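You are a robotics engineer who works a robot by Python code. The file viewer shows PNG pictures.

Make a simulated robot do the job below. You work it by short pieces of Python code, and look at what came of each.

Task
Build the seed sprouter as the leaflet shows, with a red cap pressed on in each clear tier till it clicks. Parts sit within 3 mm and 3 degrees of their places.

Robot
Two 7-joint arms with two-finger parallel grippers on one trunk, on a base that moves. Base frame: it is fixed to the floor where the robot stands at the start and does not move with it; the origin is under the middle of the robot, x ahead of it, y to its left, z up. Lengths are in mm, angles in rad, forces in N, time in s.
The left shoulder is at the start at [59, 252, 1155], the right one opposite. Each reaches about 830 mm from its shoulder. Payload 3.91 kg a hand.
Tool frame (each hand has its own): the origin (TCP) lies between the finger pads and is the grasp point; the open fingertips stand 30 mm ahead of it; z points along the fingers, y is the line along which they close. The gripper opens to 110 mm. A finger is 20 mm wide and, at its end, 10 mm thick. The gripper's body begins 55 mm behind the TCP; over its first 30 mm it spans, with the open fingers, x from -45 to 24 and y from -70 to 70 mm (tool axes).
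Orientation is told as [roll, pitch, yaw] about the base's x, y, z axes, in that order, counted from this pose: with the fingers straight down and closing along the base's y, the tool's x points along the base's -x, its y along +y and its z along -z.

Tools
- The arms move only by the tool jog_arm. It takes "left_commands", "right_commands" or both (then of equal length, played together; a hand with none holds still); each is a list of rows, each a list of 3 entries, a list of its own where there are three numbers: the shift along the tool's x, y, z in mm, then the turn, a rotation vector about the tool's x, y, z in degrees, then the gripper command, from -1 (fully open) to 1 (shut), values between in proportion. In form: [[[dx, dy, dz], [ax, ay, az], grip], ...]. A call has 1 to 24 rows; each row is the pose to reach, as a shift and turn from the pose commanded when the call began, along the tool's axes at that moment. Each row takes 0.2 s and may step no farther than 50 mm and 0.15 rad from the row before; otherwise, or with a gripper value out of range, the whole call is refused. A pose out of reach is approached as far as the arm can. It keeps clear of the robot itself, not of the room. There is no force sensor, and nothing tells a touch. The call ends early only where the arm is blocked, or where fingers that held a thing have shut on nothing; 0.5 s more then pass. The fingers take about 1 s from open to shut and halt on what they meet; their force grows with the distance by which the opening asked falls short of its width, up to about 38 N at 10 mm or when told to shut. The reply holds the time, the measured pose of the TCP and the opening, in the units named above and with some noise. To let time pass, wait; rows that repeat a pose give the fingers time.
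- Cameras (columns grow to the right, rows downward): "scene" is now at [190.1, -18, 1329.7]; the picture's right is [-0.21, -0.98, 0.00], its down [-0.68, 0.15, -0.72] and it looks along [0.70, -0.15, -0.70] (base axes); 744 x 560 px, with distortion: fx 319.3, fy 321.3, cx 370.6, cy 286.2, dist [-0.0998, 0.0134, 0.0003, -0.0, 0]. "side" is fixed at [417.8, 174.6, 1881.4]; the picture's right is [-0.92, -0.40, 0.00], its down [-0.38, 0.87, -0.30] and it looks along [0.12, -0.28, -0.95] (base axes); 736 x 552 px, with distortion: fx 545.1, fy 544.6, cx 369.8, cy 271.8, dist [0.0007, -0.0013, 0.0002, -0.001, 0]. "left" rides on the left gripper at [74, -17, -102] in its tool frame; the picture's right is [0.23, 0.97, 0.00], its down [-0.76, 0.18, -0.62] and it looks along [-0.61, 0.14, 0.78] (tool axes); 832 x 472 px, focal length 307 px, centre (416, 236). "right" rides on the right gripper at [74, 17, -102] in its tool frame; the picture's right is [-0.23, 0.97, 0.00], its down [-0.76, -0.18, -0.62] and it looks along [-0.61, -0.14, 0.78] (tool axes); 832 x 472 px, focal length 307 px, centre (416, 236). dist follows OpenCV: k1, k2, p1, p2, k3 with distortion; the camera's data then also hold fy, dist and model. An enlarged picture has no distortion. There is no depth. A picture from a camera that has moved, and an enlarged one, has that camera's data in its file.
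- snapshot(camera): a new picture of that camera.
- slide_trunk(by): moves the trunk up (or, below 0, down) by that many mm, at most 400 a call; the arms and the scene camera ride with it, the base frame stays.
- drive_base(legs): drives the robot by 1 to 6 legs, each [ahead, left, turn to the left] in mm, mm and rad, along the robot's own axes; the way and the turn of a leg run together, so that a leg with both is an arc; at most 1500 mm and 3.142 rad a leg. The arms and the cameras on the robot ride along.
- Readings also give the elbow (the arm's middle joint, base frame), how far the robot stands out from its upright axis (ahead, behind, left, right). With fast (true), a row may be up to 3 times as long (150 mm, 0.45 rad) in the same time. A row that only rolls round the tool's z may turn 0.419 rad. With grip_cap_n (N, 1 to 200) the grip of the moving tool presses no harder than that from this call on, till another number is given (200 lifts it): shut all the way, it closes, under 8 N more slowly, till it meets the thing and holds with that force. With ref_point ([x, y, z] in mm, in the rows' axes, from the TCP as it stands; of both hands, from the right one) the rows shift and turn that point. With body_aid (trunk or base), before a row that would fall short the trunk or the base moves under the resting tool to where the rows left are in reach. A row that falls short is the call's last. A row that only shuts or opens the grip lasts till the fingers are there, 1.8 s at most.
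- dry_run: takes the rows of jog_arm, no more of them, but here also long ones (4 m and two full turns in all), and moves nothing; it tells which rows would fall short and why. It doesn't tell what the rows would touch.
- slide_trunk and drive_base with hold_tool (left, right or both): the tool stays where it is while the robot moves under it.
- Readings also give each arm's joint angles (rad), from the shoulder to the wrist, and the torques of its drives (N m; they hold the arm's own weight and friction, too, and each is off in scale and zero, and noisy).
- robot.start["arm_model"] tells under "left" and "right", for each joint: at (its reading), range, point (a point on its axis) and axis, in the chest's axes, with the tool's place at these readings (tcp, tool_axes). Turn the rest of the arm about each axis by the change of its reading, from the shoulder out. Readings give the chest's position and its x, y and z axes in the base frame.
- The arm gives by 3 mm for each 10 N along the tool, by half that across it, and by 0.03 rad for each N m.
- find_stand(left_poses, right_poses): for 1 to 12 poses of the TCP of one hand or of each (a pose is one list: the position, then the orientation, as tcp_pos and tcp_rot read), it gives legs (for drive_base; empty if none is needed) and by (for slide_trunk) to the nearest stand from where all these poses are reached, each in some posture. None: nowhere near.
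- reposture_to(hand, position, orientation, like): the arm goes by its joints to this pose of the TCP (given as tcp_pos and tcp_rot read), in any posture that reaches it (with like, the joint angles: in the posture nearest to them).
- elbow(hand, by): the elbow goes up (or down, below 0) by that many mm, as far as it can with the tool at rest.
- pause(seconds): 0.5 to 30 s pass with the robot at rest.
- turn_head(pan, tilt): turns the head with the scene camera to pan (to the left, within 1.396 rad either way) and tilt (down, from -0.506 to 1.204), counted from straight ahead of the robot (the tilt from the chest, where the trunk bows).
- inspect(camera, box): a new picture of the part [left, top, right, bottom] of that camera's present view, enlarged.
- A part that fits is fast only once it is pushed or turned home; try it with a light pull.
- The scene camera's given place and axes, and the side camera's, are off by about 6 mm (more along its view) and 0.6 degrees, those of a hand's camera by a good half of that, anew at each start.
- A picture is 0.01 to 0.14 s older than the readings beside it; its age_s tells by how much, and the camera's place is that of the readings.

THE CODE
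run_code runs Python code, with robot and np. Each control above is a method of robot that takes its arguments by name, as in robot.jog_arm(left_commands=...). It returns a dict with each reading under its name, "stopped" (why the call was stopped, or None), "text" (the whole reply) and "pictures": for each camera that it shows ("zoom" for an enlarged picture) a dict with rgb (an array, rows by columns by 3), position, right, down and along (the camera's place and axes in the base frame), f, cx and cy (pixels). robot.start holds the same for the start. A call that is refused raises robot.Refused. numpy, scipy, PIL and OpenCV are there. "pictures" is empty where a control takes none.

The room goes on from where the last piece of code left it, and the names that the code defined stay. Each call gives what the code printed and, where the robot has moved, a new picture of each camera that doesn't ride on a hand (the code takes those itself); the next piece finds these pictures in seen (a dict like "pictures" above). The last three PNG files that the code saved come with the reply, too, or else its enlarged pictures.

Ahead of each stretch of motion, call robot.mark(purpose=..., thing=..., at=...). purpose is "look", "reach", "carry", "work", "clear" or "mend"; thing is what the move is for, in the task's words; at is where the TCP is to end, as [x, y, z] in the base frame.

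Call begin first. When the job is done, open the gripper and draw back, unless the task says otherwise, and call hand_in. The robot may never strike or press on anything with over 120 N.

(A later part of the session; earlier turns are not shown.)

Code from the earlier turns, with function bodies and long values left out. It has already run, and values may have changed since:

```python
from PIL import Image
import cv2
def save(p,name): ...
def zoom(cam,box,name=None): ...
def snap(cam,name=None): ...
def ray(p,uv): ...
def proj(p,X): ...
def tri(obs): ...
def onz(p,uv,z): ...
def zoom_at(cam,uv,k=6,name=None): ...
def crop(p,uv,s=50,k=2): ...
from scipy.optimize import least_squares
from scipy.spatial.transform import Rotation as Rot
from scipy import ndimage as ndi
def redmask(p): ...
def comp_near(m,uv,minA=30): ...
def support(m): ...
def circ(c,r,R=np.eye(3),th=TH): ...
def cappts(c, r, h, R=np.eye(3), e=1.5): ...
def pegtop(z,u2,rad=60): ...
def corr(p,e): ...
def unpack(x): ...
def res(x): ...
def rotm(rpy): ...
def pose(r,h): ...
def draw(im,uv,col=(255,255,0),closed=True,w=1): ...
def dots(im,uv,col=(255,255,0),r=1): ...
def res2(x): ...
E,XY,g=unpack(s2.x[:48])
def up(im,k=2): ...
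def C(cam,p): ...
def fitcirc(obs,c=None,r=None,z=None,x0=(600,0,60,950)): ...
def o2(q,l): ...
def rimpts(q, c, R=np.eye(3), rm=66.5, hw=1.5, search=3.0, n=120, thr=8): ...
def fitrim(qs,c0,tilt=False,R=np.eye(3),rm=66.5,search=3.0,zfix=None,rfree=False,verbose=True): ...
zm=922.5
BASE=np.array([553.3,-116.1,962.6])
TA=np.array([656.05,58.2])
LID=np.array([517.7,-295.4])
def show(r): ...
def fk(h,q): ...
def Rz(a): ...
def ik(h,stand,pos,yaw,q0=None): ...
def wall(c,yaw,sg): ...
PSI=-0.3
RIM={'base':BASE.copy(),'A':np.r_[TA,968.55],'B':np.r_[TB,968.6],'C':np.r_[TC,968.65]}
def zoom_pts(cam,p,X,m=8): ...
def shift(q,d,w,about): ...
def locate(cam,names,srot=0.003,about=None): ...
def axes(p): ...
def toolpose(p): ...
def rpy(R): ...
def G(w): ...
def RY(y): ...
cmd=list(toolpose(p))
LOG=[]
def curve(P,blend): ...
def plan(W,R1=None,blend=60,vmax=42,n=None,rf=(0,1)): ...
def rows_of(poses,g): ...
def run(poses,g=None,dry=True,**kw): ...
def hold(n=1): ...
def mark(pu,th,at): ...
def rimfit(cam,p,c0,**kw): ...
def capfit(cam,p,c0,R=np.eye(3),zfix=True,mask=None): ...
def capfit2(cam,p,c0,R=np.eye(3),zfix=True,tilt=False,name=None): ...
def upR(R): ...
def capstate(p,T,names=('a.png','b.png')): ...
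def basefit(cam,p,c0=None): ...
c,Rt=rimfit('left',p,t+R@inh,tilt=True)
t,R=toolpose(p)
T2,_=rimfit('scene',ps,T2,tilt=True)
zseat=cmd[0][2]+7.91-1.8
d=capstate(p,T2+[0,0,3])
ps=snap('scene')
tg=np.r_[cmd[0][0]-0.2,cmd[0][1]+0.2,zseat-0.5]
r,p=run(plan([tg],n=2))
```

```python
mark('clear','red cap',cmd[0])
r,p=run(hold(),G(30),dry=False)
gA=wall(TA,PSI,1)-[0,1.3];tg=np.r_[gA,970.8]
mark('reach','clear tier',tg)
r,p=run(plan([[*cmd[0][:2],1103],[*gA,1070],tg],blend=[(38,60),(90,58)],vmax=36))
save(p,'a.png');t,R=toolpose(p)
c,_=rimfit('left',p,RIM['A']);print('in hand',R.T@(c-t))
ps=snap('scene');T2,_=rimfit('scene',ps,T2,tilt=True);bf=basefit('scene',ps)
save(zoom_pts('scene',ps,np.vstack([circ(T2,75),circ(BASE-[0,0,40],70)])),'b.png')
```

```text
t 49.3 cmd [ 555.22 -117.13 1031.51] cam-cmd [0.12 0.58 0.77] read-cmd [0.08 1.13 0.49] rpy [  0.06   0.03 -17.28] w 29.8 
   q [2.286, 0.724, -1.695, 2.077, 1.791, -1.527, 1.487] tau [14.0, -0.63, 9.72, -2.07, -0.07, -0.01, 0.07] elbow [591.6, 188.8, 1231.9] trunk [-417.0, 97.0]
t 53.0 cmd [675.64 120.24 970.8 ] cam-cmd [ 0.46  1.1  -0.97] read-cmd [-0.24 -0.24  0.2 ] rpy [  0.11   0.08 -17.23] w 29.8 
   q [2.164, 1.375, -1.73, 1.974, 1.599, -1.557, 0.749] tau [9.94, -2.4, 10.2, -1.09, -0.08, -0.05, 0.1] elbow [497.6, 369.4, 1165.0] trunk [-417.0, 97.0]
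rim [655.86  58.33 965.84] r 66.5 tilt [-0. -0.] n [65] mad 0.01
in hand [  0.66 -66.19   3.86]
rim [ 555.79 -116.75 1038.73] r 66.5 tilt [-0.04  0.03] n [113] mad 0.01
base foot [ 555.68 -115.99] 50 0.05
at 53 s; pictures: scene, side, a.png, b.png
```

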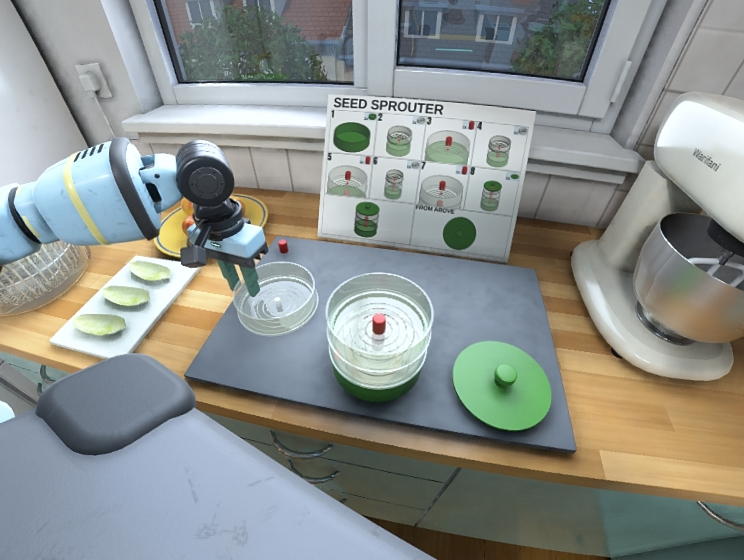

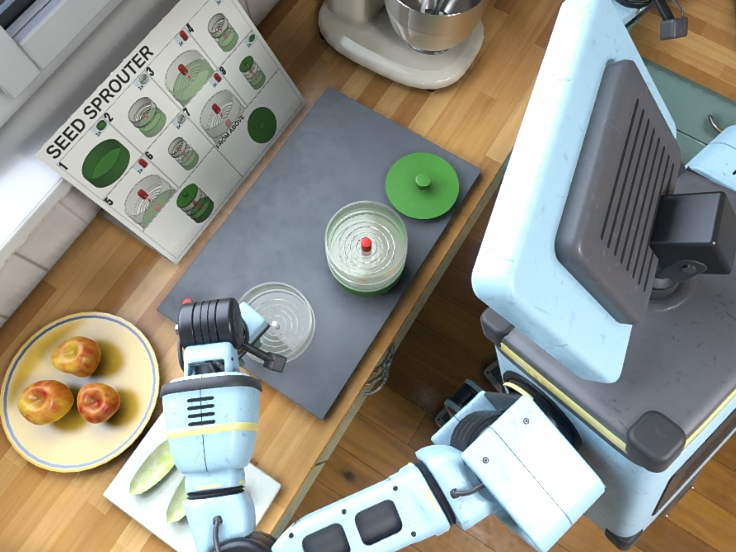

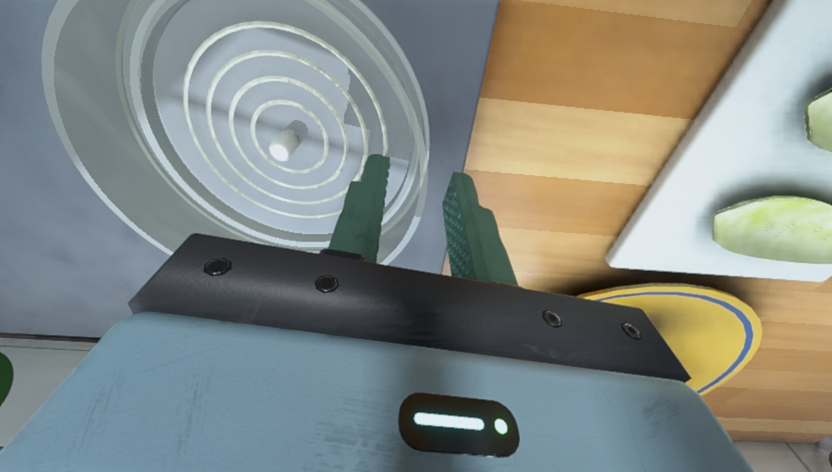

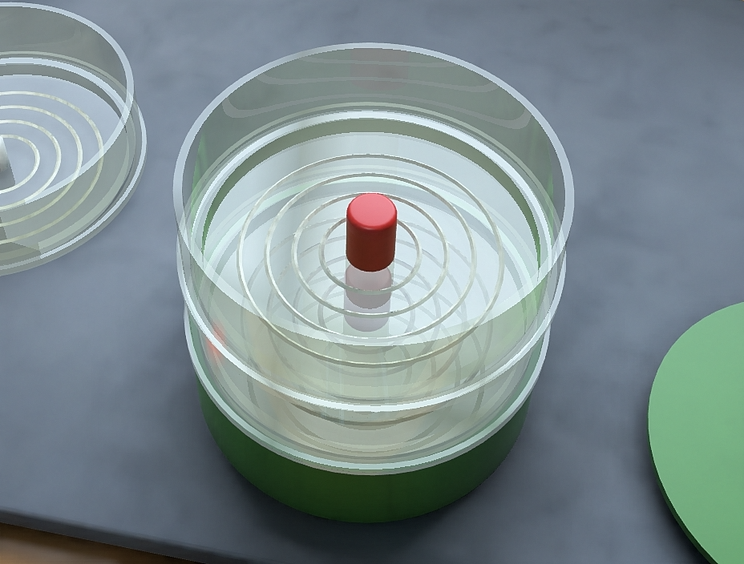

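```python
r,p=run(hold(),1.0,dry=False);t,R=toolpose(p)
c,Rt=rimfit('left',p,t+R@np.array([0.66,-66.2,3.9]),tilt=True);inh=R.T@(c-t);print('in hand',inh)
assert 0.5<=r['left_grip_width']<6 and np.linalg.norm(inh-[0,-66.2,3.8])<2
tg=np.r_[T2[:2]+[-0.05,-0.2],T2[2]+46+2.0]-cmd[1]@inh
mark('carry','clear tier',tg-[0,0,11])
r,p=run(plan([[*cmd[0][:2],1120],[*tg[:2],1120],tg],blend=[(65,55),(50,20)],vmax=34))
save(p,'a.png');t,R=toolpose(p)
c,Rt=rimfit('left',p,t+R@inh,tilt=True);print('in hand',R.T@(c-t))
ps=snap('scene');c2,_=rimfit('scene',ps,c,tilt=True);cb,_=rimfit('scene',ps,T2,search=1.5);basefit('scene',ps);print(ps['position'])
save(zoom_pts('scene',ps,np.vstack([circ(c,75),circ(BASE-[0,0,40],70)])),'b.png')
```

```text
t 53.8 cmd [675.64 120.24 970.8 ] cam-cmd [ 0.57  1.09 -0.96] read-cmd [-0.14 -0.34  0.3 ] rpy [  0.11   0.07 -17.23] w 1.8 
   q [2.164, 1.375, -1.73, 1.974, 1.599, -1.557, 0.749] tau [9.86, -1.9, 10.02, -0.84, -0.01, -0.09, 0.07] elbow [497.6, 369.4, 1165.0] trunk [-417.0, 97.0]
rim [656.87  58.11 967.04] r 66.5 tilt [ 0.12 -0.07] n [51] mad 0.01
in hand [ -0.25 -66.11   2.69]
t 57.4 cmd [ 575.04  -53.72 1089.42] cam-cmd [-0.66  0.83 -0.96] read-cmd [-2.04  0.22  0.18] rpy [  0.19  -0.   -17.24] w 1.8 
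   q [2.402, 0.913, -1.63, 2.1, 1.908, -1.67, 1.349] tau [12.93, -1.77, 9.65, -3.11, -0.03, 0.06, 0.04] elbow [570.2, 255.2, 1238.6] trunk [-417.0, 97.0]
rim [ 555.06 -116.04 1085.53] r 66.5 tilt [ 0.26 -0.16] n [46] mad 0.01
in hand [ -0.27 -66.05   2.71]
rim [ 554.89 -116.36 1087.12] r 66.5 tilt [ 0.3  -0.04] n [89] mad 0.02
rim [ 555.81 -116.97 1038.69] r 66.5 tilt [-0.  0.] n [99] mad 0.1
base foot [ 555.65 -116.15] 50 0.06
[ 290.9 -118.7 1329.5]
at 57 s; pictures: scene, side, a.png, b.png
```

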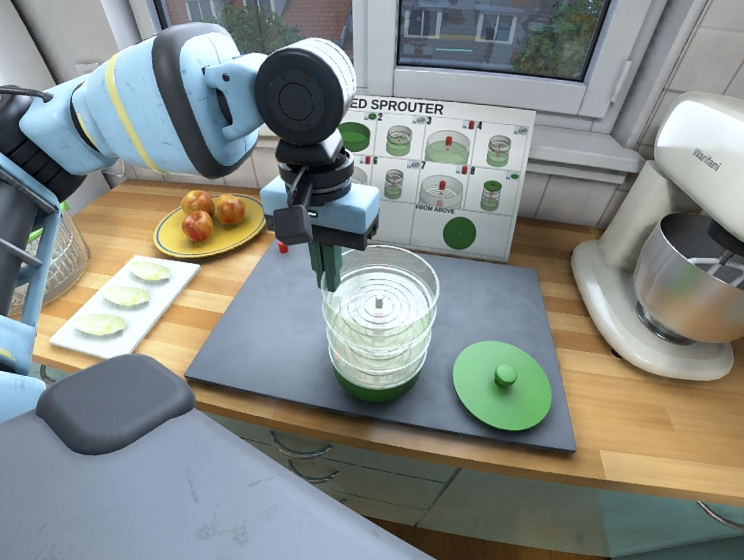

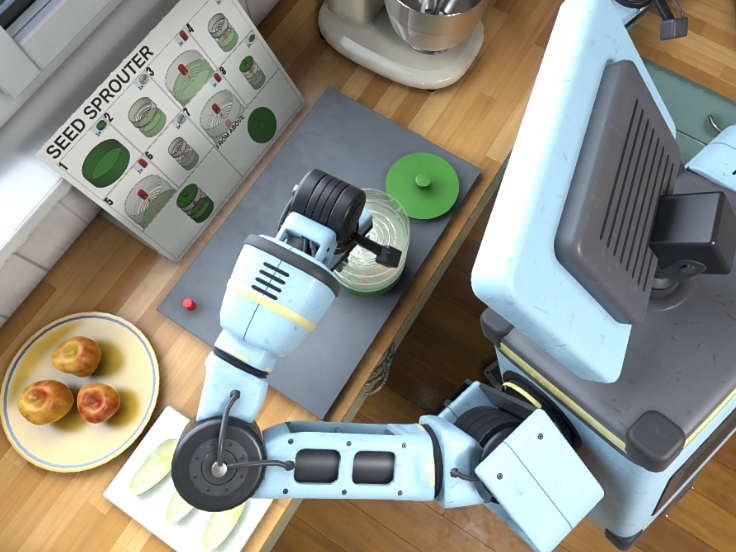

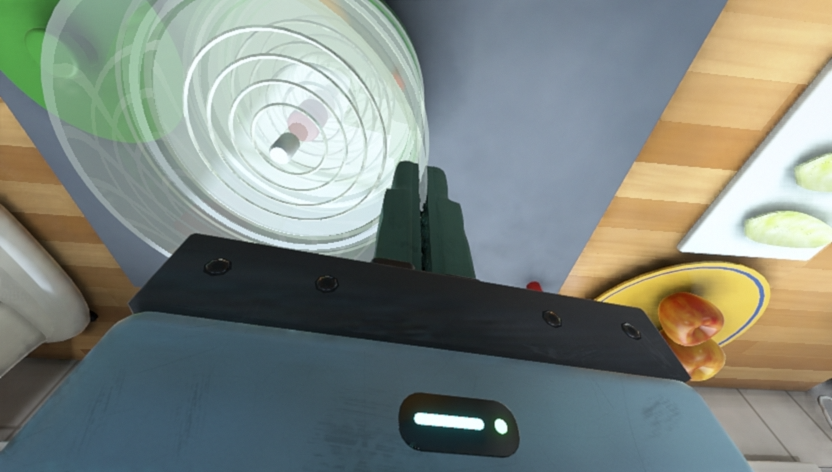

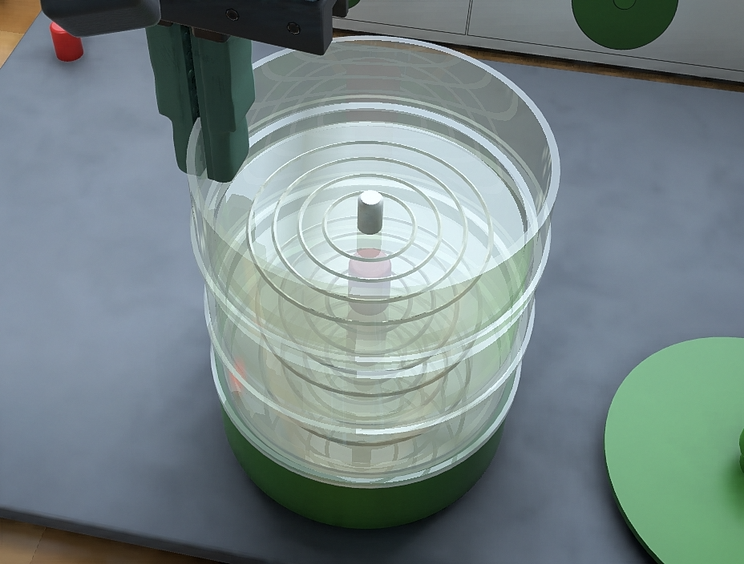

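```python
d=np.array([0.55,-0.7,cb[2]+38-c2[2]-1.3])
mark('carry','clear tier',cmd[0]+d)
r,p=run(plan([cmd[0]+[d[0],d[1],-1.2],cmd[0]+d],blend=0.7,n=6))
t,R=toolpose(p);c,Rt=rimfit('left',p,t+R@inh,tilt=True);print('in hand',R.T@(c-t))
ps=snap('scene');T3,_=rimfit('scene',ps,cb+[0,0,39],tilt=True);bf=basefit('scene',ps)
save(zoom_pts('scene',ps,np.vstack([circ(c,75),circ(BASE-[0,0,40],70)])),'b.png')
```

```text
t 58.7 cmd [ 575.59  -54.42 1077.69] cam-cmd [0.49 0.93 1.33] read-cmd [0.71 1.12 1.61] rpy [ -0.05  -0.02 -17.31] w 1.8 
   q [2.381, 0.918, -1.639, 2.107, 1.885, -1.651, 1.346] tau [12.84, -2.51, 9.32, -2.77, -0.11, -0.08, 0.1] elbow [571.1, 253.1, 1237.0] trunk [-417.0, 97.0]
rim [ 556.6  -116.74 1076.15] r 66.5 tilt [-0.16 -0.2 ] n [46] mad 0.01
in hand [ -0.22 -66.18   2.92]
rim [ 556.67 -116.56 1076.96] r 66.5 tilt [ 0.15 -0.01] n [84] mad 0.01
base foot [ 555.66 -115.9 ] 50 0.06
at 59 s; pictures: scene, side, b.png
```

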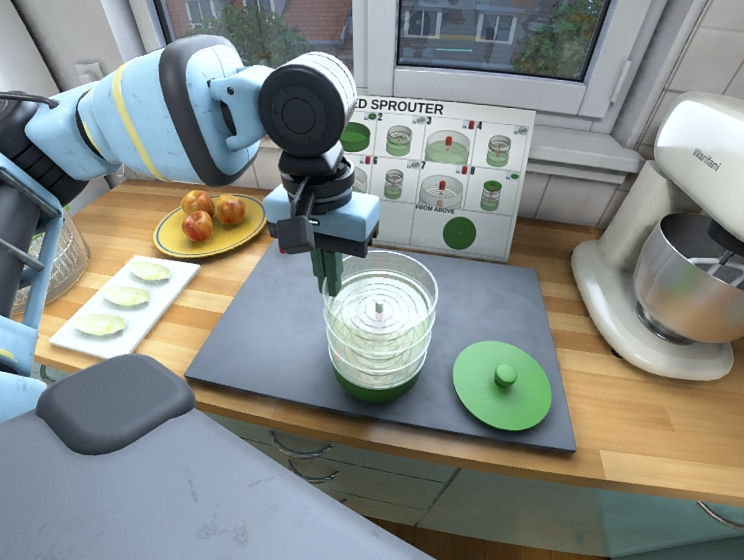

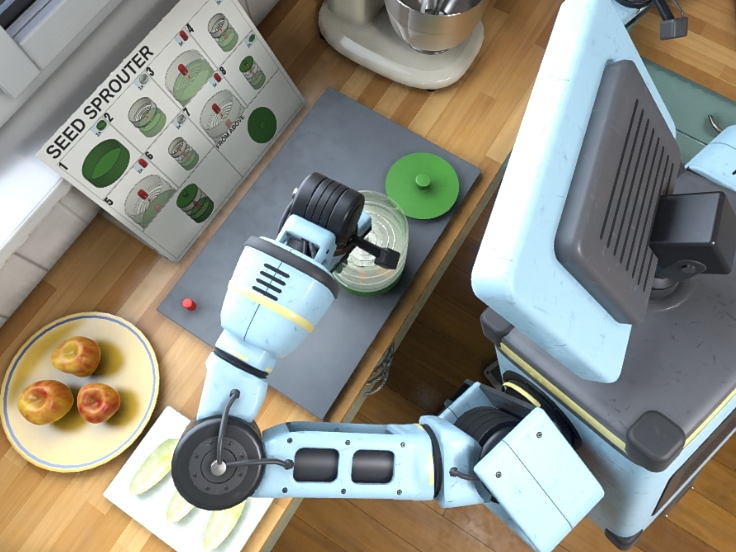

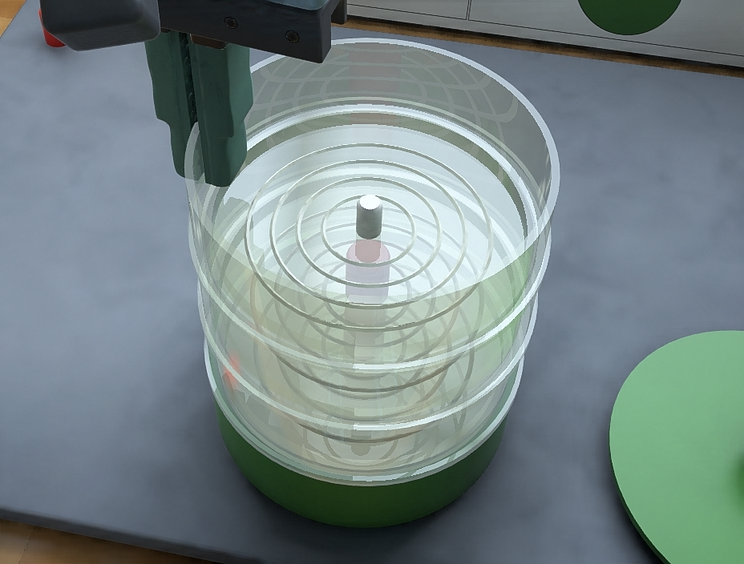

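```python
mark('clear','clear tier',cmd[0])
r,p=run(hold(),G(32),dry=False)
cF=XY['capF']-[0.5,1.3];tg=np.r_[cF,959.3]
mark('reach','red cap',tg)
r,p=run(plan([[*cmd[0][:2],1140],[*cF,1065],tg],blend=[(26,50),(90,70)],vmax=38))
save(p,'a.png');t,R=toolpose(p)
cc,_=capfit('left',p,[*XY['capF'],zm],zfix=False);a1=R.T@(cc-t)
cc=capfit2('left',p,cc,zfix=False);a2=R.T@(cc-t);print(a1,a2)
ps=snap('scene');T3,_=rimfit('scene',ps,T3,tilt=True)
```

```text
t 59.5 cmd [ 575.59  -54.42 1077.69] cam-cmd [ 0.95  1.19 -0.39] read-cmd [-0.09  0.72  0.31] rpy [ -0.07   0.06 -17.2 ] w 31.6 
   q [2.377, 0.918, -1.639, 2.108, 1.881, -1.649, 1.347] tau [12.61, -2.04, 9.45, -2.92, 0.0, -0.05, 0.05] elbow [571.1, 253.1, 1237.0] trunk [-417.0, 97.0]
t 63.2 cmd [811.98  84.53 959.3 ] cam-cmd [ 0.86  1.55 -0.22] read-cmd [ 1.02  1.77 -0.2 ] rpy [ -0.01   0.02 -17.24] w 31.6 
   q [2.105, 1.011, -1.745, 1.328, 1.646, -1.497, 0.463] tau [15.87, -1.29, 9.92, -1.08, -0.09, -0.04, 0.1] elbow [570.7, 274.9, 1167.2] trunk [-417.0, 97.0]
left cap [812.64  85.95 920.75] res 1.4
left cap [812.74  85.95 920.58] tilt [0. 0.] n 92 mad mm 0.04
[ 0.14 -0.18 38.32] [ 0.04 -0.15 38.5 ]
rim [ 556.42 -116.52 1076.63] r 66.5 tilt [-0.02 -0.01] n [104] mad 0.0
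at 63 s; pictures: scene, side, a.png
```

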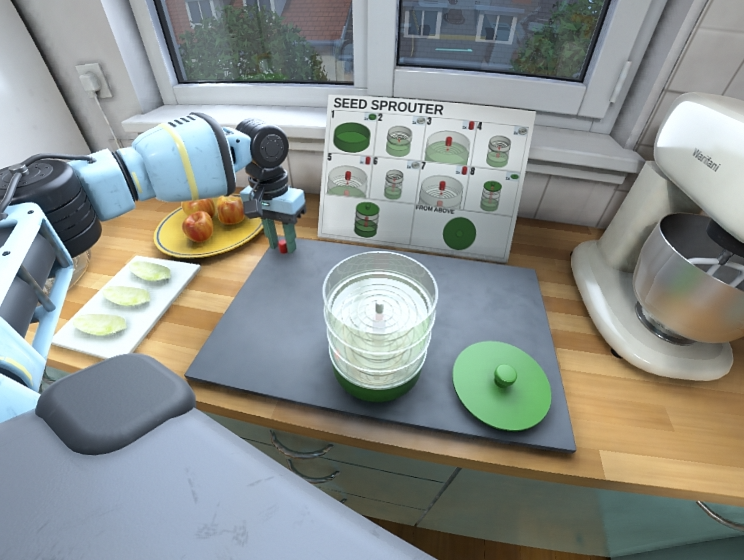

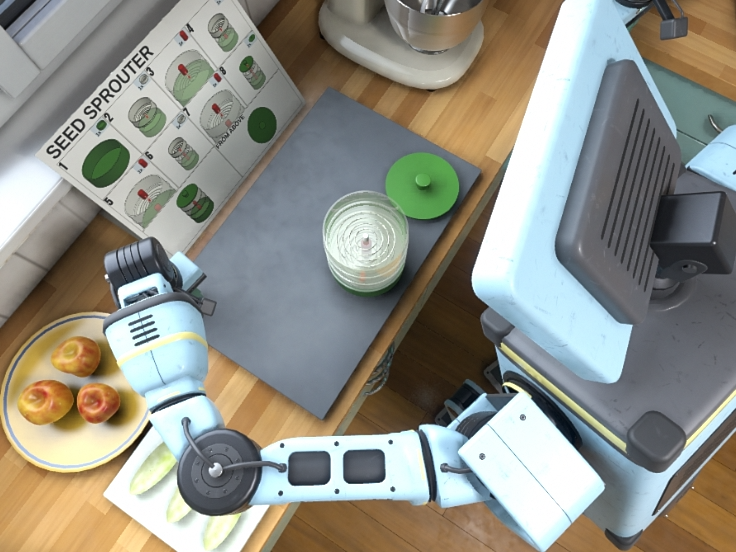

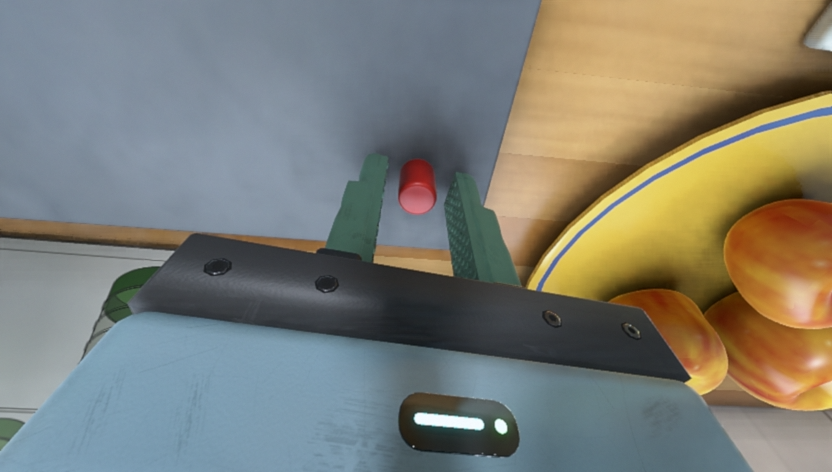

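```python
cin=np.array([0.55,-0.15,37.5])
r,p=run(hold(),1.0,dry=False);assert 13<r['left_grip_width']<19
tg=np.r_[T3[:2]+[0.9,-1.1],T3[2]-26.1+2.5]-cmd[1]@cin
mark('carry','red cap',tg)
r,p=run(plan([[*cmd[0][:2],1100],[*tg[:2],1147],tg],blend=[(115,110),(62,42)],vmax=38))
save(p,'c.png');d=capstate(p,T3)
```

```text
t 63.8 cmd [811.98  84.53 959.3 ] cam-cmd [0.9  1.34 0.01] read-cmd [1.02 1.57 0.  ] rpy [ -0.01  -0.01 -17.25] w 16.6 
   q [2.105, 1.011, -1.745, 1.328, 1.646, -1.497, 0.463] tau [15.49, -1.47, 9.64, -1.53, -0.04, -0.13, 0.06] elbow [570.7, 274.9, 1167.2] trunk [-417.0, 97.0]
t 67.9 cmd [ 557.89 -117.64 1090.53] cam-cmd [ 0.6   0.1  -0.87] read-cmd [-0.49  0.94  0.47] rpy [  0.02   0.11 -17.26] w 16.5 
   q [2.398, 0.714, -1.641, 2.012, 1.92, -1.614, 1.449] tau [14.07, -0.65, 9.68, -2.98, -0.05, -0.01, 0.08] elbow [583.3, 192.0, 1257.4] trunk [-417.0, 97.0]
rim [ 556.8  -117.76 1074.23] r 66.5 tilt [ 0. -0.] n [82] mad 0.01
left cap [ 558.41 -117.55 1052.17] tilt [-0. -0.] n 67 mad mm 0.07
  in tool [ 0.01 -0.05 37.5 ] | hand: cap minus peg top [1.61 0.21 4.04] | true tcp - cmd [0.22 1.34 1.54]
rim [ 556.34 -116.63 1076.69] r 66.5 tilt [ 0. -0.] n [80] mad 0.0
scene cap [ 558.21 -116.66 1054.63] tilt [0. 0.] n 69 mad mm 0.05
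  scene: cap minus peg top [ 1.87 -0.03  4.04]
at 68 s; pictures: scene, side, c.png, a.png, b.png
```

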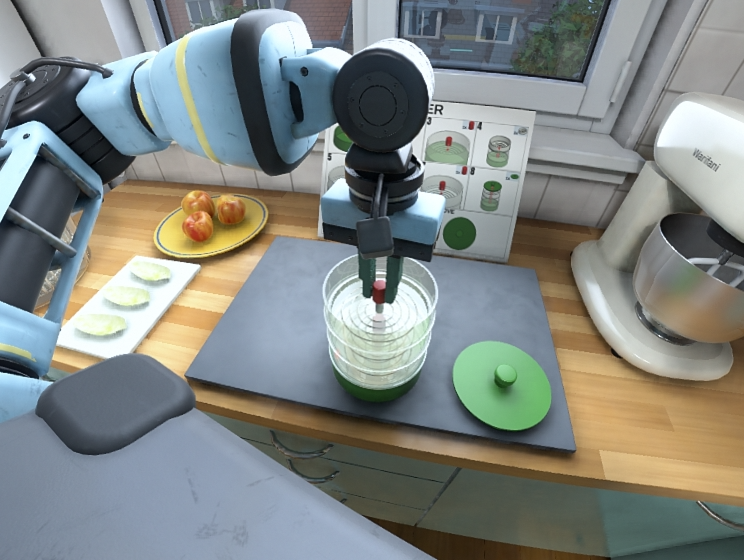

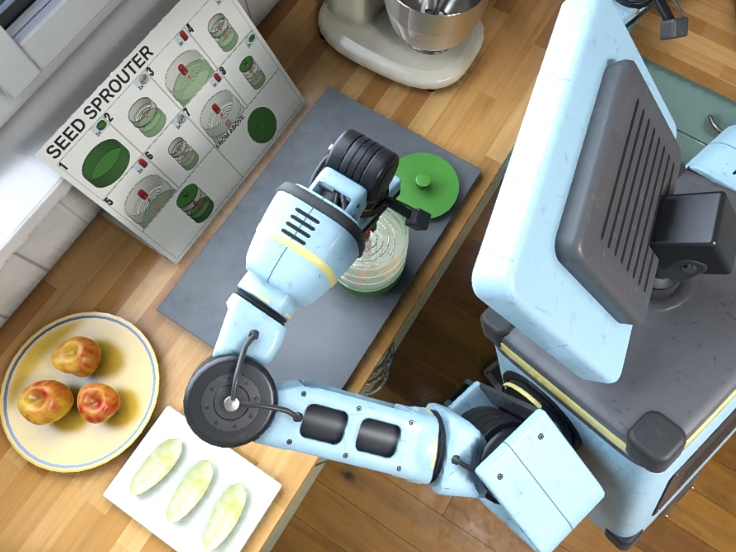

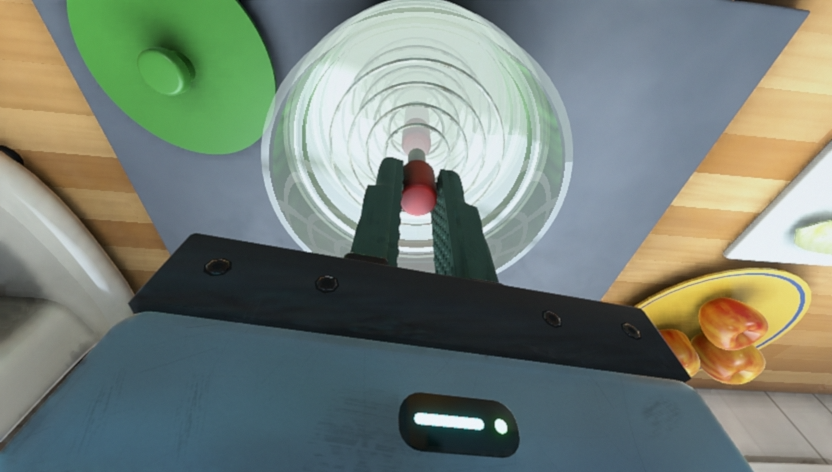

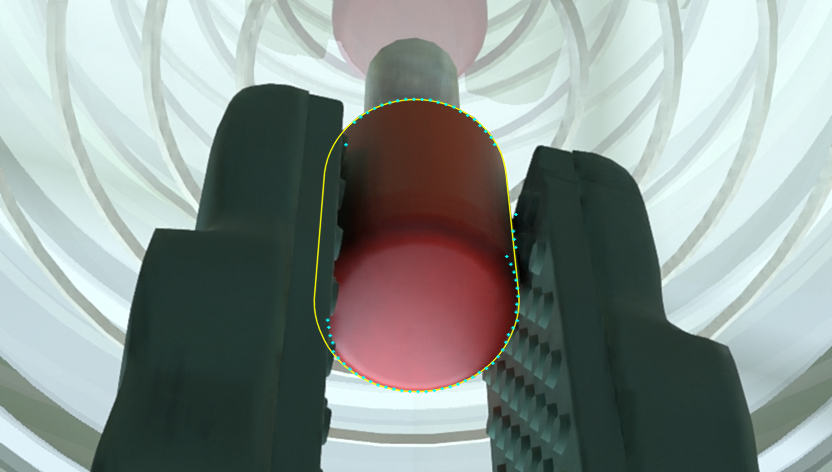

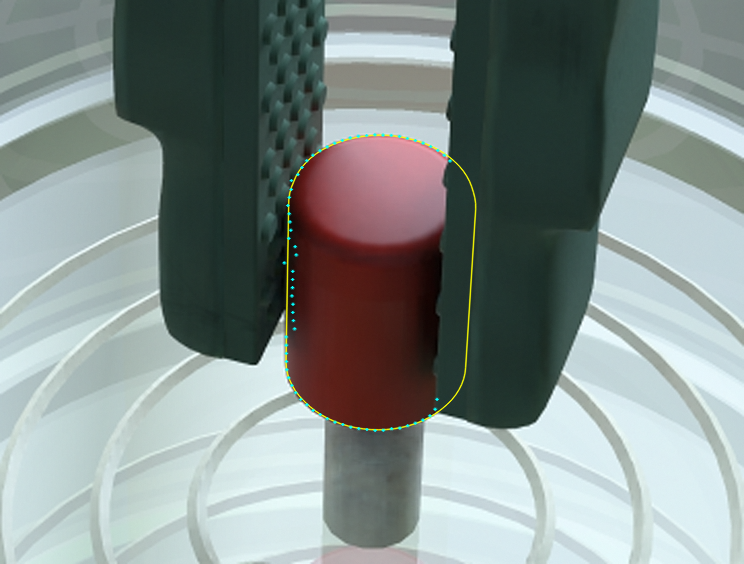

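```python
st=[(-1.2,-0.15,-0.7),(-1.6,-0.2,-2.0)]+[(-1.6,-0.2,-v) for v in (4.2,7.5,12,17,21.5,25,27.2,28.0)]
ps_=[(cmd[0]+np.array(v),cmd[1].copy()) for v in st]
mark('work','red cap',ps_[-1][0])
r,p=run(ps_);d=capstate(p,T3)
```

```text
t 70.0 cmd [ 556.29 -117.84 1062.53] cam-cmd [-0.06  0.71  7.36] read-cmd [-0.59  1.44  8.87] rpy [ -0.04  -0.16 -17.23] w 16.5 
   q [2.361, 0.719, -1.656, 2.04, 1.876, -1.585, 1.466] tau [7.27, -2.2, 3.98, -1.02, -0.04, 0.45, 0.08] elbow [585.3, 194.0, 1243.7] trunk [-417.0, 97.0]
rim [ 556.04 -117.26 1074.93] r 66.5 tilt [-0. -0.] n [71] mad 0.02
left cap [ 556.34 -117.26 1032.39] tilt [ 0. -0.] n 67 mad mm 0.05
  in tool [-0.04 -0.07 37.5 ] | hand: cap minus peg top [  0.3   -0.01 -16.43] | true tcp - cmd [0.32 1.44 9.07]
rim [ 555.73 -116.48 1076.65] r 66.5 tilt [-0.  0.] n [61] mad 0.03
scene cap [ 555.84 -116.71 1034.12] tilt [0. 0.] n 67 mad mm 0.07
  scene: cap minus peg top [  0.11  -0.23 -16.43]
at 70 s; pictures: scene, side, a.png, b.png
```

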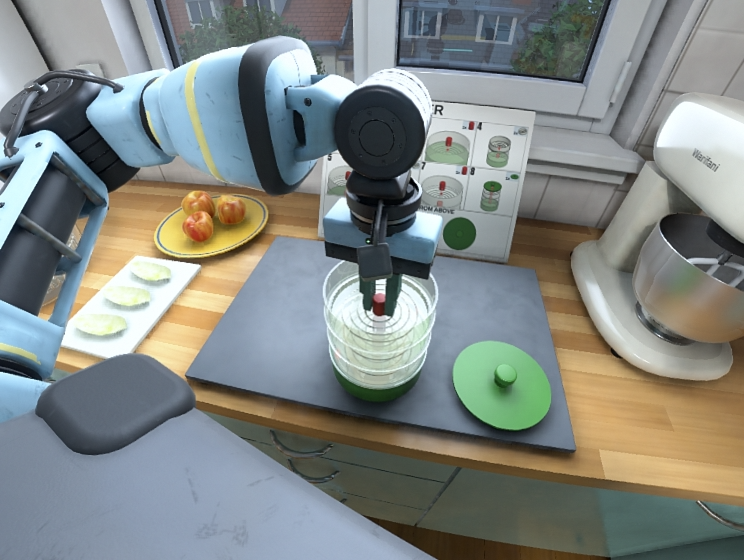

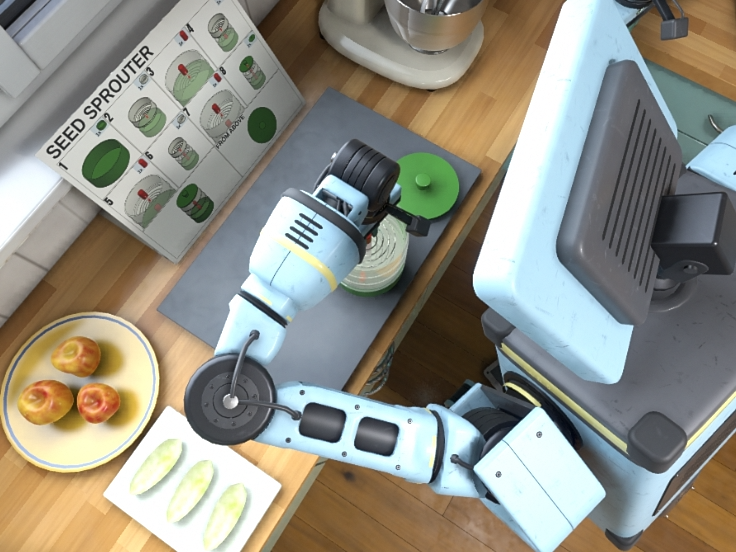

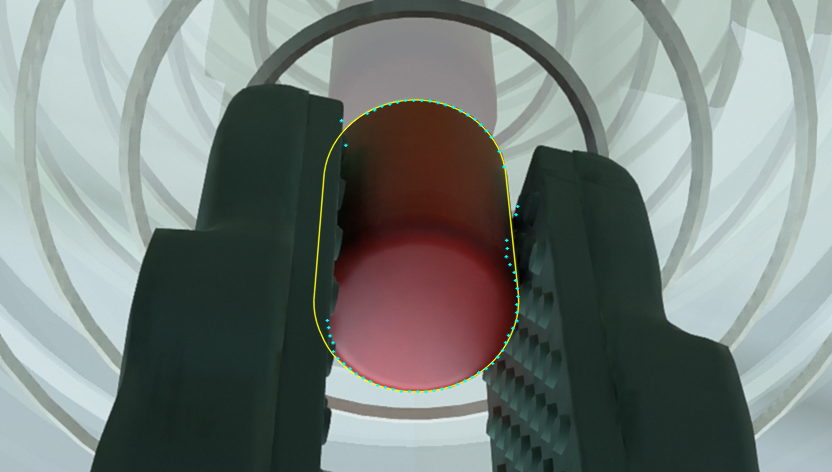

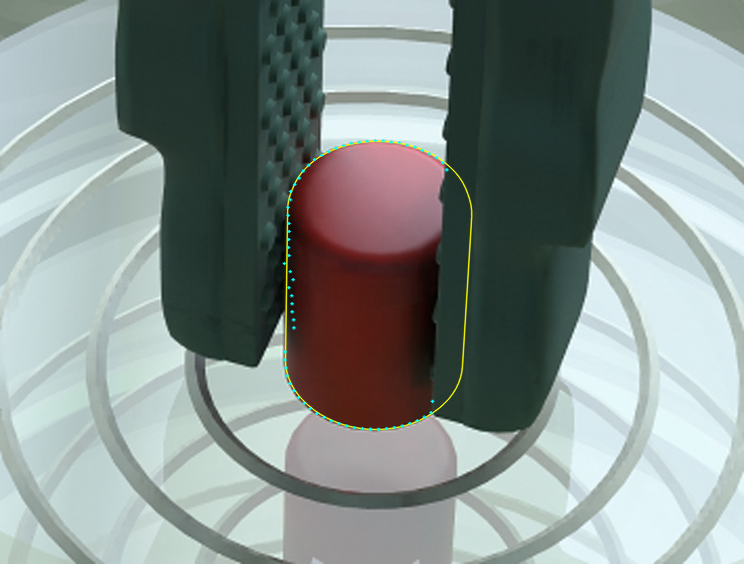

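```python
zseat=cmd[0][2]+9.07-2.2
tg=np.r_[cmd[0][:2],zseat+4.0]
mark('work','red cap',tg)
r,p=run(plan([tg],n=3));d=capstate(p,T3+[0,0,3],names=(None,None))
ps=snap('scene')
# elbow heights so far
for c_,R_,t_,_,rr in LOG[::2]: print(c_.round(),np.round(rr['left_elbow']))
q=np.array(r['left_joint angles']);ch=np.array(r['chest position']);ca=np.array(r['chest axes']).T
pts=fk('left',q)[2]@ca.T+ch;print(pts)
for cam,nm in(('scene','a.png'),('side','b.png')):
    pp=snap(cam);qq=C(cam,pp);im=up(pp['rgb']).copy();ax=pts[4]-pts[5];ax/=np.linalg.norm(ax)
    u=np.cross(ax,[0,0,1]);u/=np.linalg.norm(u);Rr=np.stack([u,np.cross(ax,u),ax],1)
    for s_,rad in((70,55),(120,55),(170,55)): draw(im,proj(qq,circ(pts[5]+s_*ax,rad,Rr))*2+.5,(255,0,255))
    dots(im,proj(qq,pts[3:])*2+.5,r=4);Image.fromarray(im).save(nm)
```

```text
t 71.1 cmd [ 556.29 -117.84 1073.4 ] cam-cmd [ 0.09  1.38 -2.39] read-cmd [-0.79  1.64 -0.2 ] rpy [ -0.04  -0.02 -17.22] w 16.5 
   q [2.363, 0.719, -1.649, 2.039, 1.883, -1.59, 1.464] tau [15.03, -0.96, 10.24, -3.22, 0.08, -0.14, 0.1] elbow [587.8, 190.7, 1251.1] trunk [-417.0, 97.0]
rim [ 556.12 -116.52 1075.98] r 66.5 tilt [-0. -0.] n [66] mad 0.02
left cap [ 556.41 -116.58 1033.51] tilt [ 0. -0.] n 64 mad mm 0.07
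  in tool [-0.05 -0.08 37.5 ] | hand: cap minus peg top [  0.29  -0.06 -16.37] | true tcp - cmd [0.39 1.38 1.26]
rim [ 555.9  -116.41 1078.15] r 66.5 tilt [-0.  0.] n [61] mad 0.02
scene cap [ 555.84 -116.73 1035.68] tilt [0. 0.] n 68 mad mm 0.09
  scene: cap minus peg top [ -0.06  -0.31 -16.37]
[ 694. -250.  971.] [ 596.   42. 1178.]
[ 573.  -53. 1021.] [ 576.  255. 1208.]
[ 573.  -53. 1001.] [ 580.  258. 1202.]
[529. -18. 959.] [ 564.  288. 1171.]
[ 554. -117. 1014.] [ 594.  189. 1217.]
[ 555. -117.  987.] [ 598.  188. 1208.]
[ 554. -117.  994.] [ 597.  191. 1209.]
[745. -84. 970.] [ 601.  189. 1179.]
[ 574.  -54. 1055.] [ 571.  253. 1227.]
[ 576.  -54. 1039.] [ 574.  257. 1218.]
[ 576.  -54. 1038.] [ 574.  253. 1218.]
[562. 145. 959.] [ 424.  425. 1153.]
[ 555. -117. 1053.] [ 588.  191. 1238.]
[ 555. -117. 1036.] [ 593.  189. 1233.]
[ 555. -117. 1032.] [ 592.  189. 1232.]
[676. 120. 971.] [ 498.  369. 1165.]
[ 576.  -54. 1078.] [ 571.  253. 1237.]
[812.  85. 959.] [ 571.  275. 1167.]
[ 558. -118. 1091.] [ 583.  192. 1257.]
[ 556. -118. 1073.] [ 588.  191. 1251.]
[[ 241.98   62.53 1155.06]
 [ 272.67  125.45 1155.06]
 [ 364.77  153.71 1181.26]
 [ 587.13  190.86 1247.16]
 [ 596.1    89.07 1258.34]
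 [ 555.5  -115.72 1262.67]
 [ 555.41 -115.8  1207.69]]
at 71 s; pictures: scene, side, a.png, b.png
```

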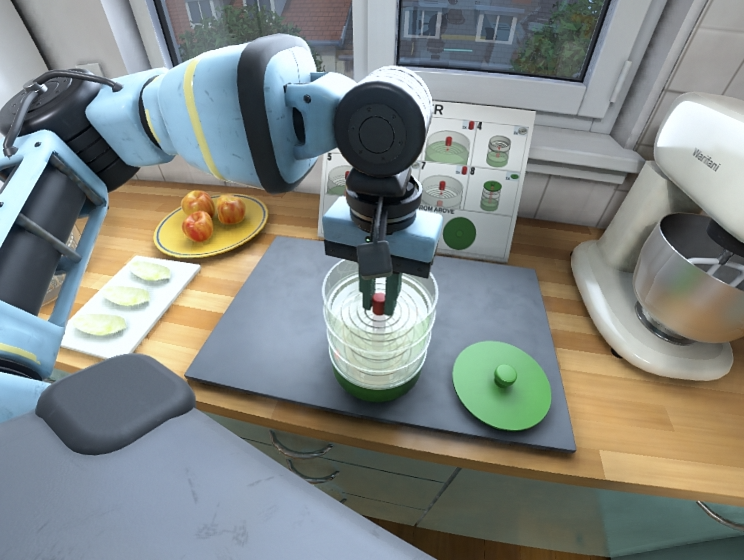

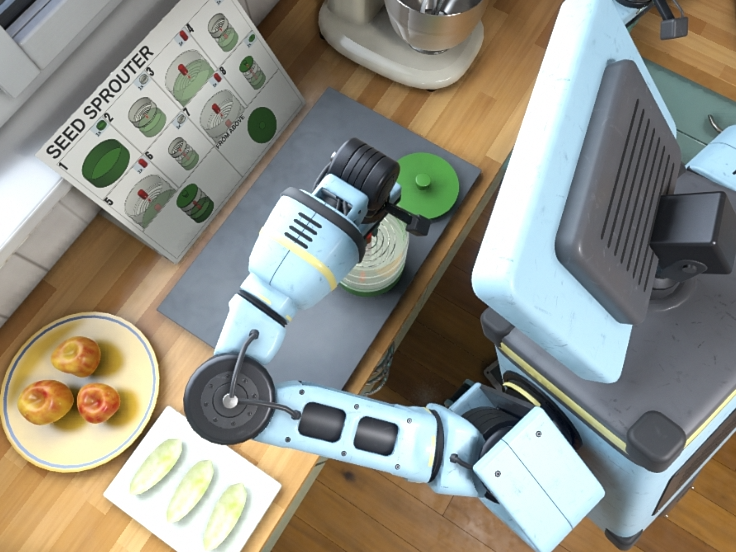

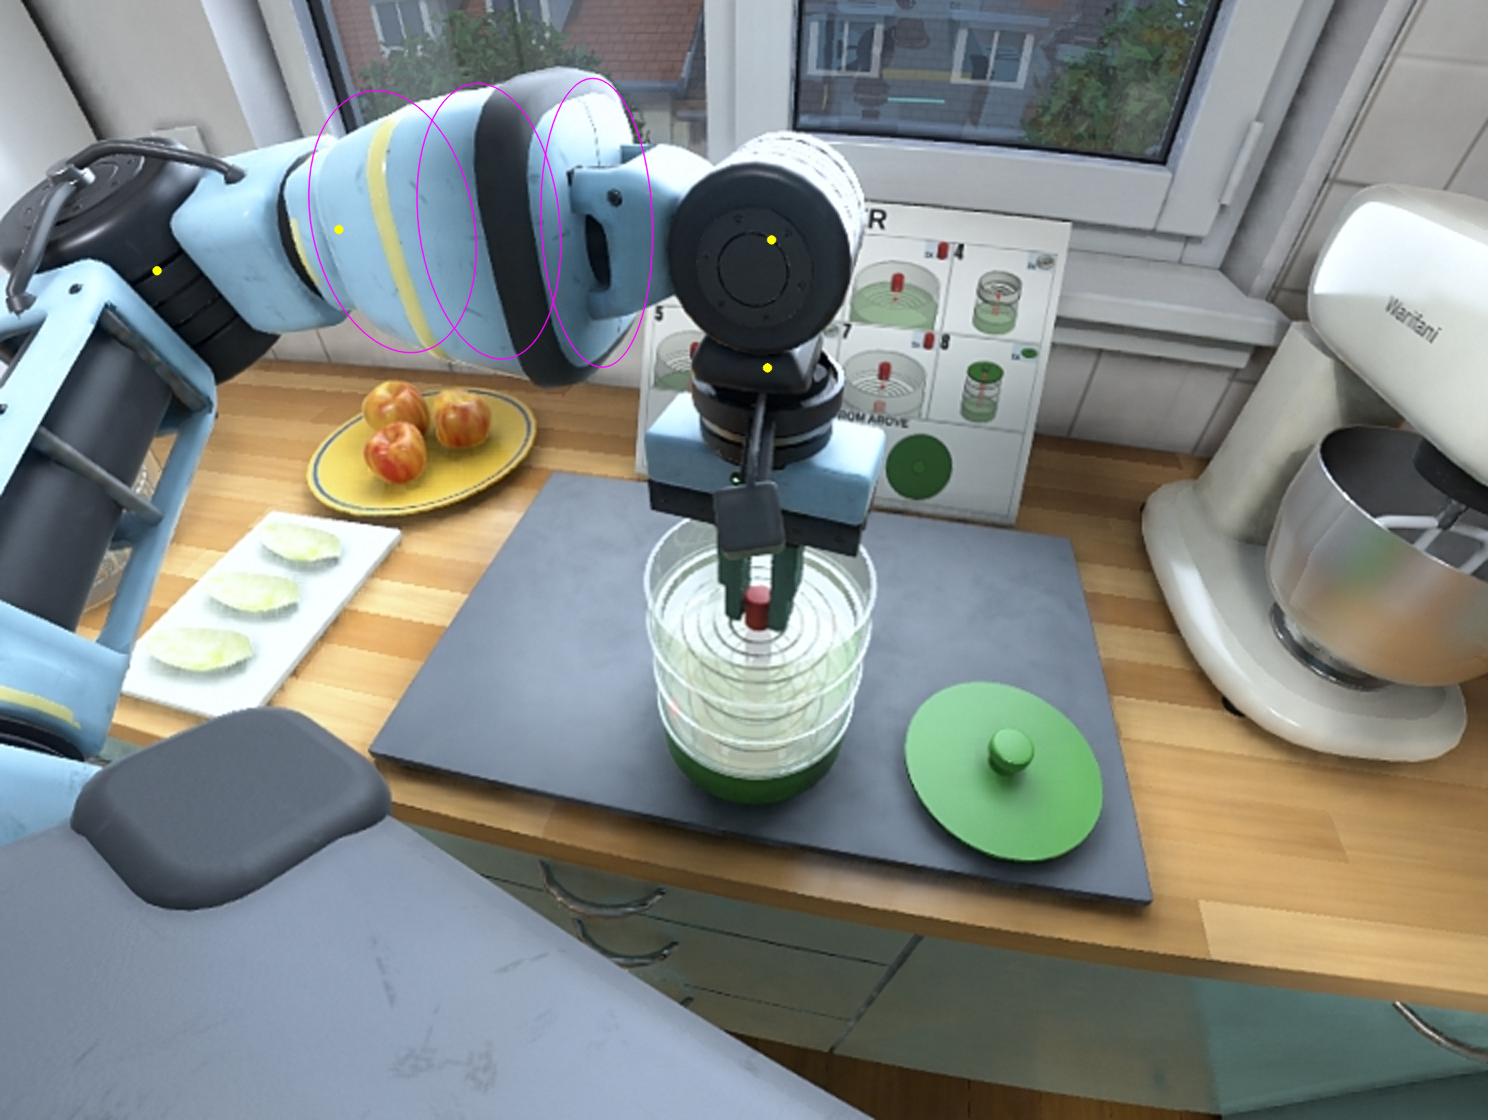

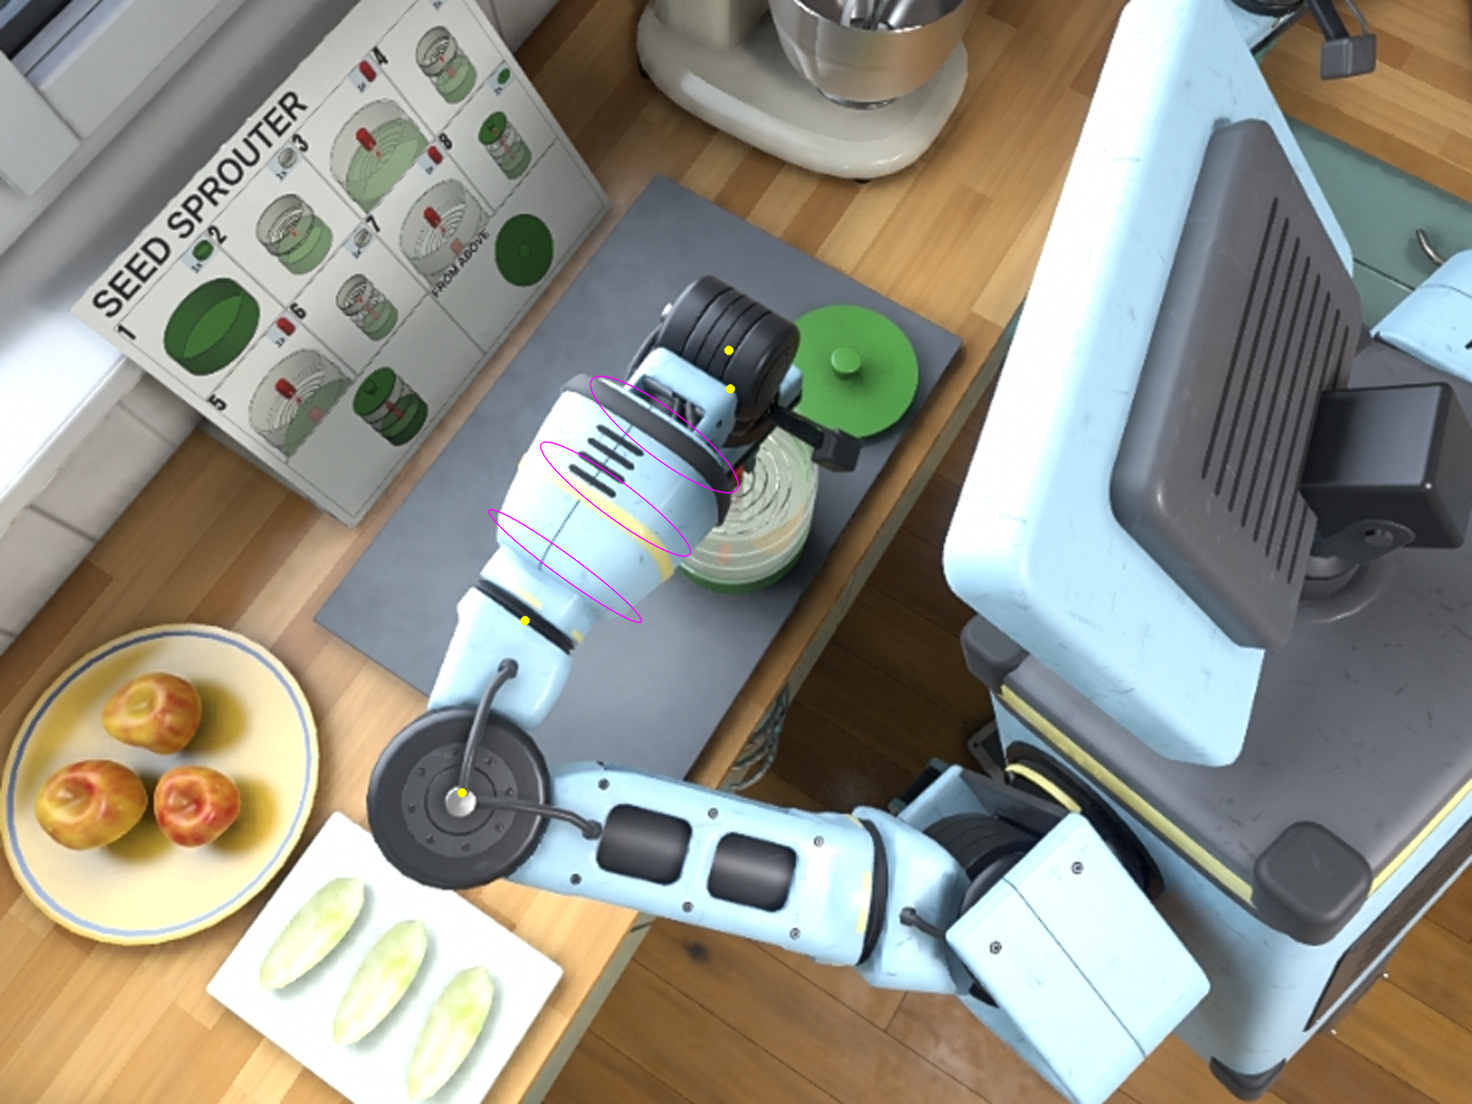

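```python
tg=np.r_[cmd[0][:2],zseat-0.3]
mark('work','red cap',tg)
r,p=run(plan([tg],n=2))
mark('clear','red cap',tg)
r,p=run(hold(),G(46),dry=False)
gl=LID-[0.2,0.9];tg=np.r_[gl,972.5]
mark('reach','lid',tg)
r,p=run(plan([[*cmd[0][:2],1140],[*gl,1125],tg],blend=[(35,45),(55,60)],vmax=34))
save(p,'a.png');t,R=toolpose(p)
ps=snap('scene')
def lidpts(q,c,R=np.eye(3),search=3.0,rr=70.05):
    a=cv2.GaussianBlur(q['rgb'].astype(np.float32),(0,0),0.7);g=a[...,1]-0.5*(a[...,0]+a[...,2]);H,W=g.shape;out=[];dr=np.arange(-search,search,0.1)
    for th in np.linspace(0,2*np.pi,120,endpoint=False):
        d=R@np.array([np.cos(th),np.sin(th),0]);near=d@(q['position']-c-rr*d)>0;dz=-4.0 if near else 0.0
        uv=proj(q,np.array(c)+dz*R[:,2]+np.outer(rr+dr,d))
        if uv.min()<2 or uv[:,0].max()>W-3 or uv[:,1].max()>H-3: continue
        im=g/(a[...,1]+15)*100 if near else g
        v=ndi.map_coordinates(im,[uv[:,1],uv[:,0]],order=1);gr=-ndi.gaussian_filter1d(v,2.5,order=1)*10;i=gr.argmax()
        if gr[i]>12 and 2<i<len(dr)-3: out.append((uv[i],dz))
    return out
def lidfit(cam,p,c0,tilt=True,name=None):
    z=zoom_pts(cam,p,circ(c0,75));q=C(cam,z);x=np.r_[c0,0,0]
    for it in range(3):
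        o=lidpts(q,x[:3],Rot.from_rotvec([*x[3:],0]).as_matrix(),4 if it==0 else 1.5);D=np.array([ray(q,u)[1] for u,_ in o]);dz=np.array([v for _,v in o]);O=q['position']
        def f(x):
            n=Rot.from_rotvec([*x[3:],0]).as_matrix()[:,2];cc=x[:3]+np.outer(dz,n);X=O+D*(((cc-O)@n)/(D@n))[:,None]
            return np.r_[np.linalg.norm(X-cc,axis=1)-70.05,x[3:]*(1 if tilt else 1e4)]
        s=least_squares(f,x,loss='cauchy',f_scale=.6 if it==0 else .25,x_scale=[1,1,1,.01,.01]);x=s.x
    print(cam,'lid top',x[:3],'tilt',np.degrees(x[3:]),len(o),np.median(abs(s.fun)).round(2))
    if name:
        im=z['rgb'].copy();dots(im,np.array([u for u,_ in o]),(255,0,255));Image.fromarray(im).save(name)
    return x[:3]
c=lidfit('left',p,np.r_[LID,934.5],tilt=False,name='b.png');print('in hand',R.T@(c-t))
```

```text
t 71.7 cmd [ 556.29 -117.84 1069.1 ] cam-cmd [-0.25  0.74  1.26] read-cmd [-1.29  1.34  2.3 ] rpy [ -0.04  -0.05 -17.24] w 16.5 
   q [2.36, 0.719, -1.651, 2.04, 1.878, -1.588, 1.466] tau [12.51, -0.94, 8.55, -2.35, -0.02, 0.12, 0.07] elbow [588.8, 192.5, 1246.4] trunk [-417.0, 97.0]
t 72.5 cmd [ 556.29 -117.84 1069.1 ] cam-cmd [-1.8   1.69 -0.08] read-cmd [-1.19  1.94  0.1 ] rpy [ -0.04  -0.03 -17.29] w 45.7 
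   q [2.356, 0.721, -1.653, 2.044, 1.874, -1.585, 1.468] tau [13.99, -0.6, 9.56, -2.83, -0.01, -0.04, 0.04] elbow [589.6, 191.2, 1245.5] trunk [-417.0, 97.0]
t 76.2 cmd [ 517.5 -296.3  972.5] cam-cmd [0.47 1.28 1.39] read-cmd [0.3 1.8 1.1] rpy [  0.08   0.03 -17.21] w 45.7 
   q [2.206, 0.164, -1.782, 1.618, 1.761, -1.386, 1.569] tau [17.12, 1.17, 10.21, -2.09, -0.06, 0.03, 0.08] elbow [577.4, 4.7, 1215.6] trunk [-417.0, 97.0]
left lid top [ 517.3  -294.71  934.  ] tilt [ 0. -0.] 96 0.01
in hand [ 0.7   0.05 39.89]
at 76 s; pictures: scene, side, a.png, b.png
```

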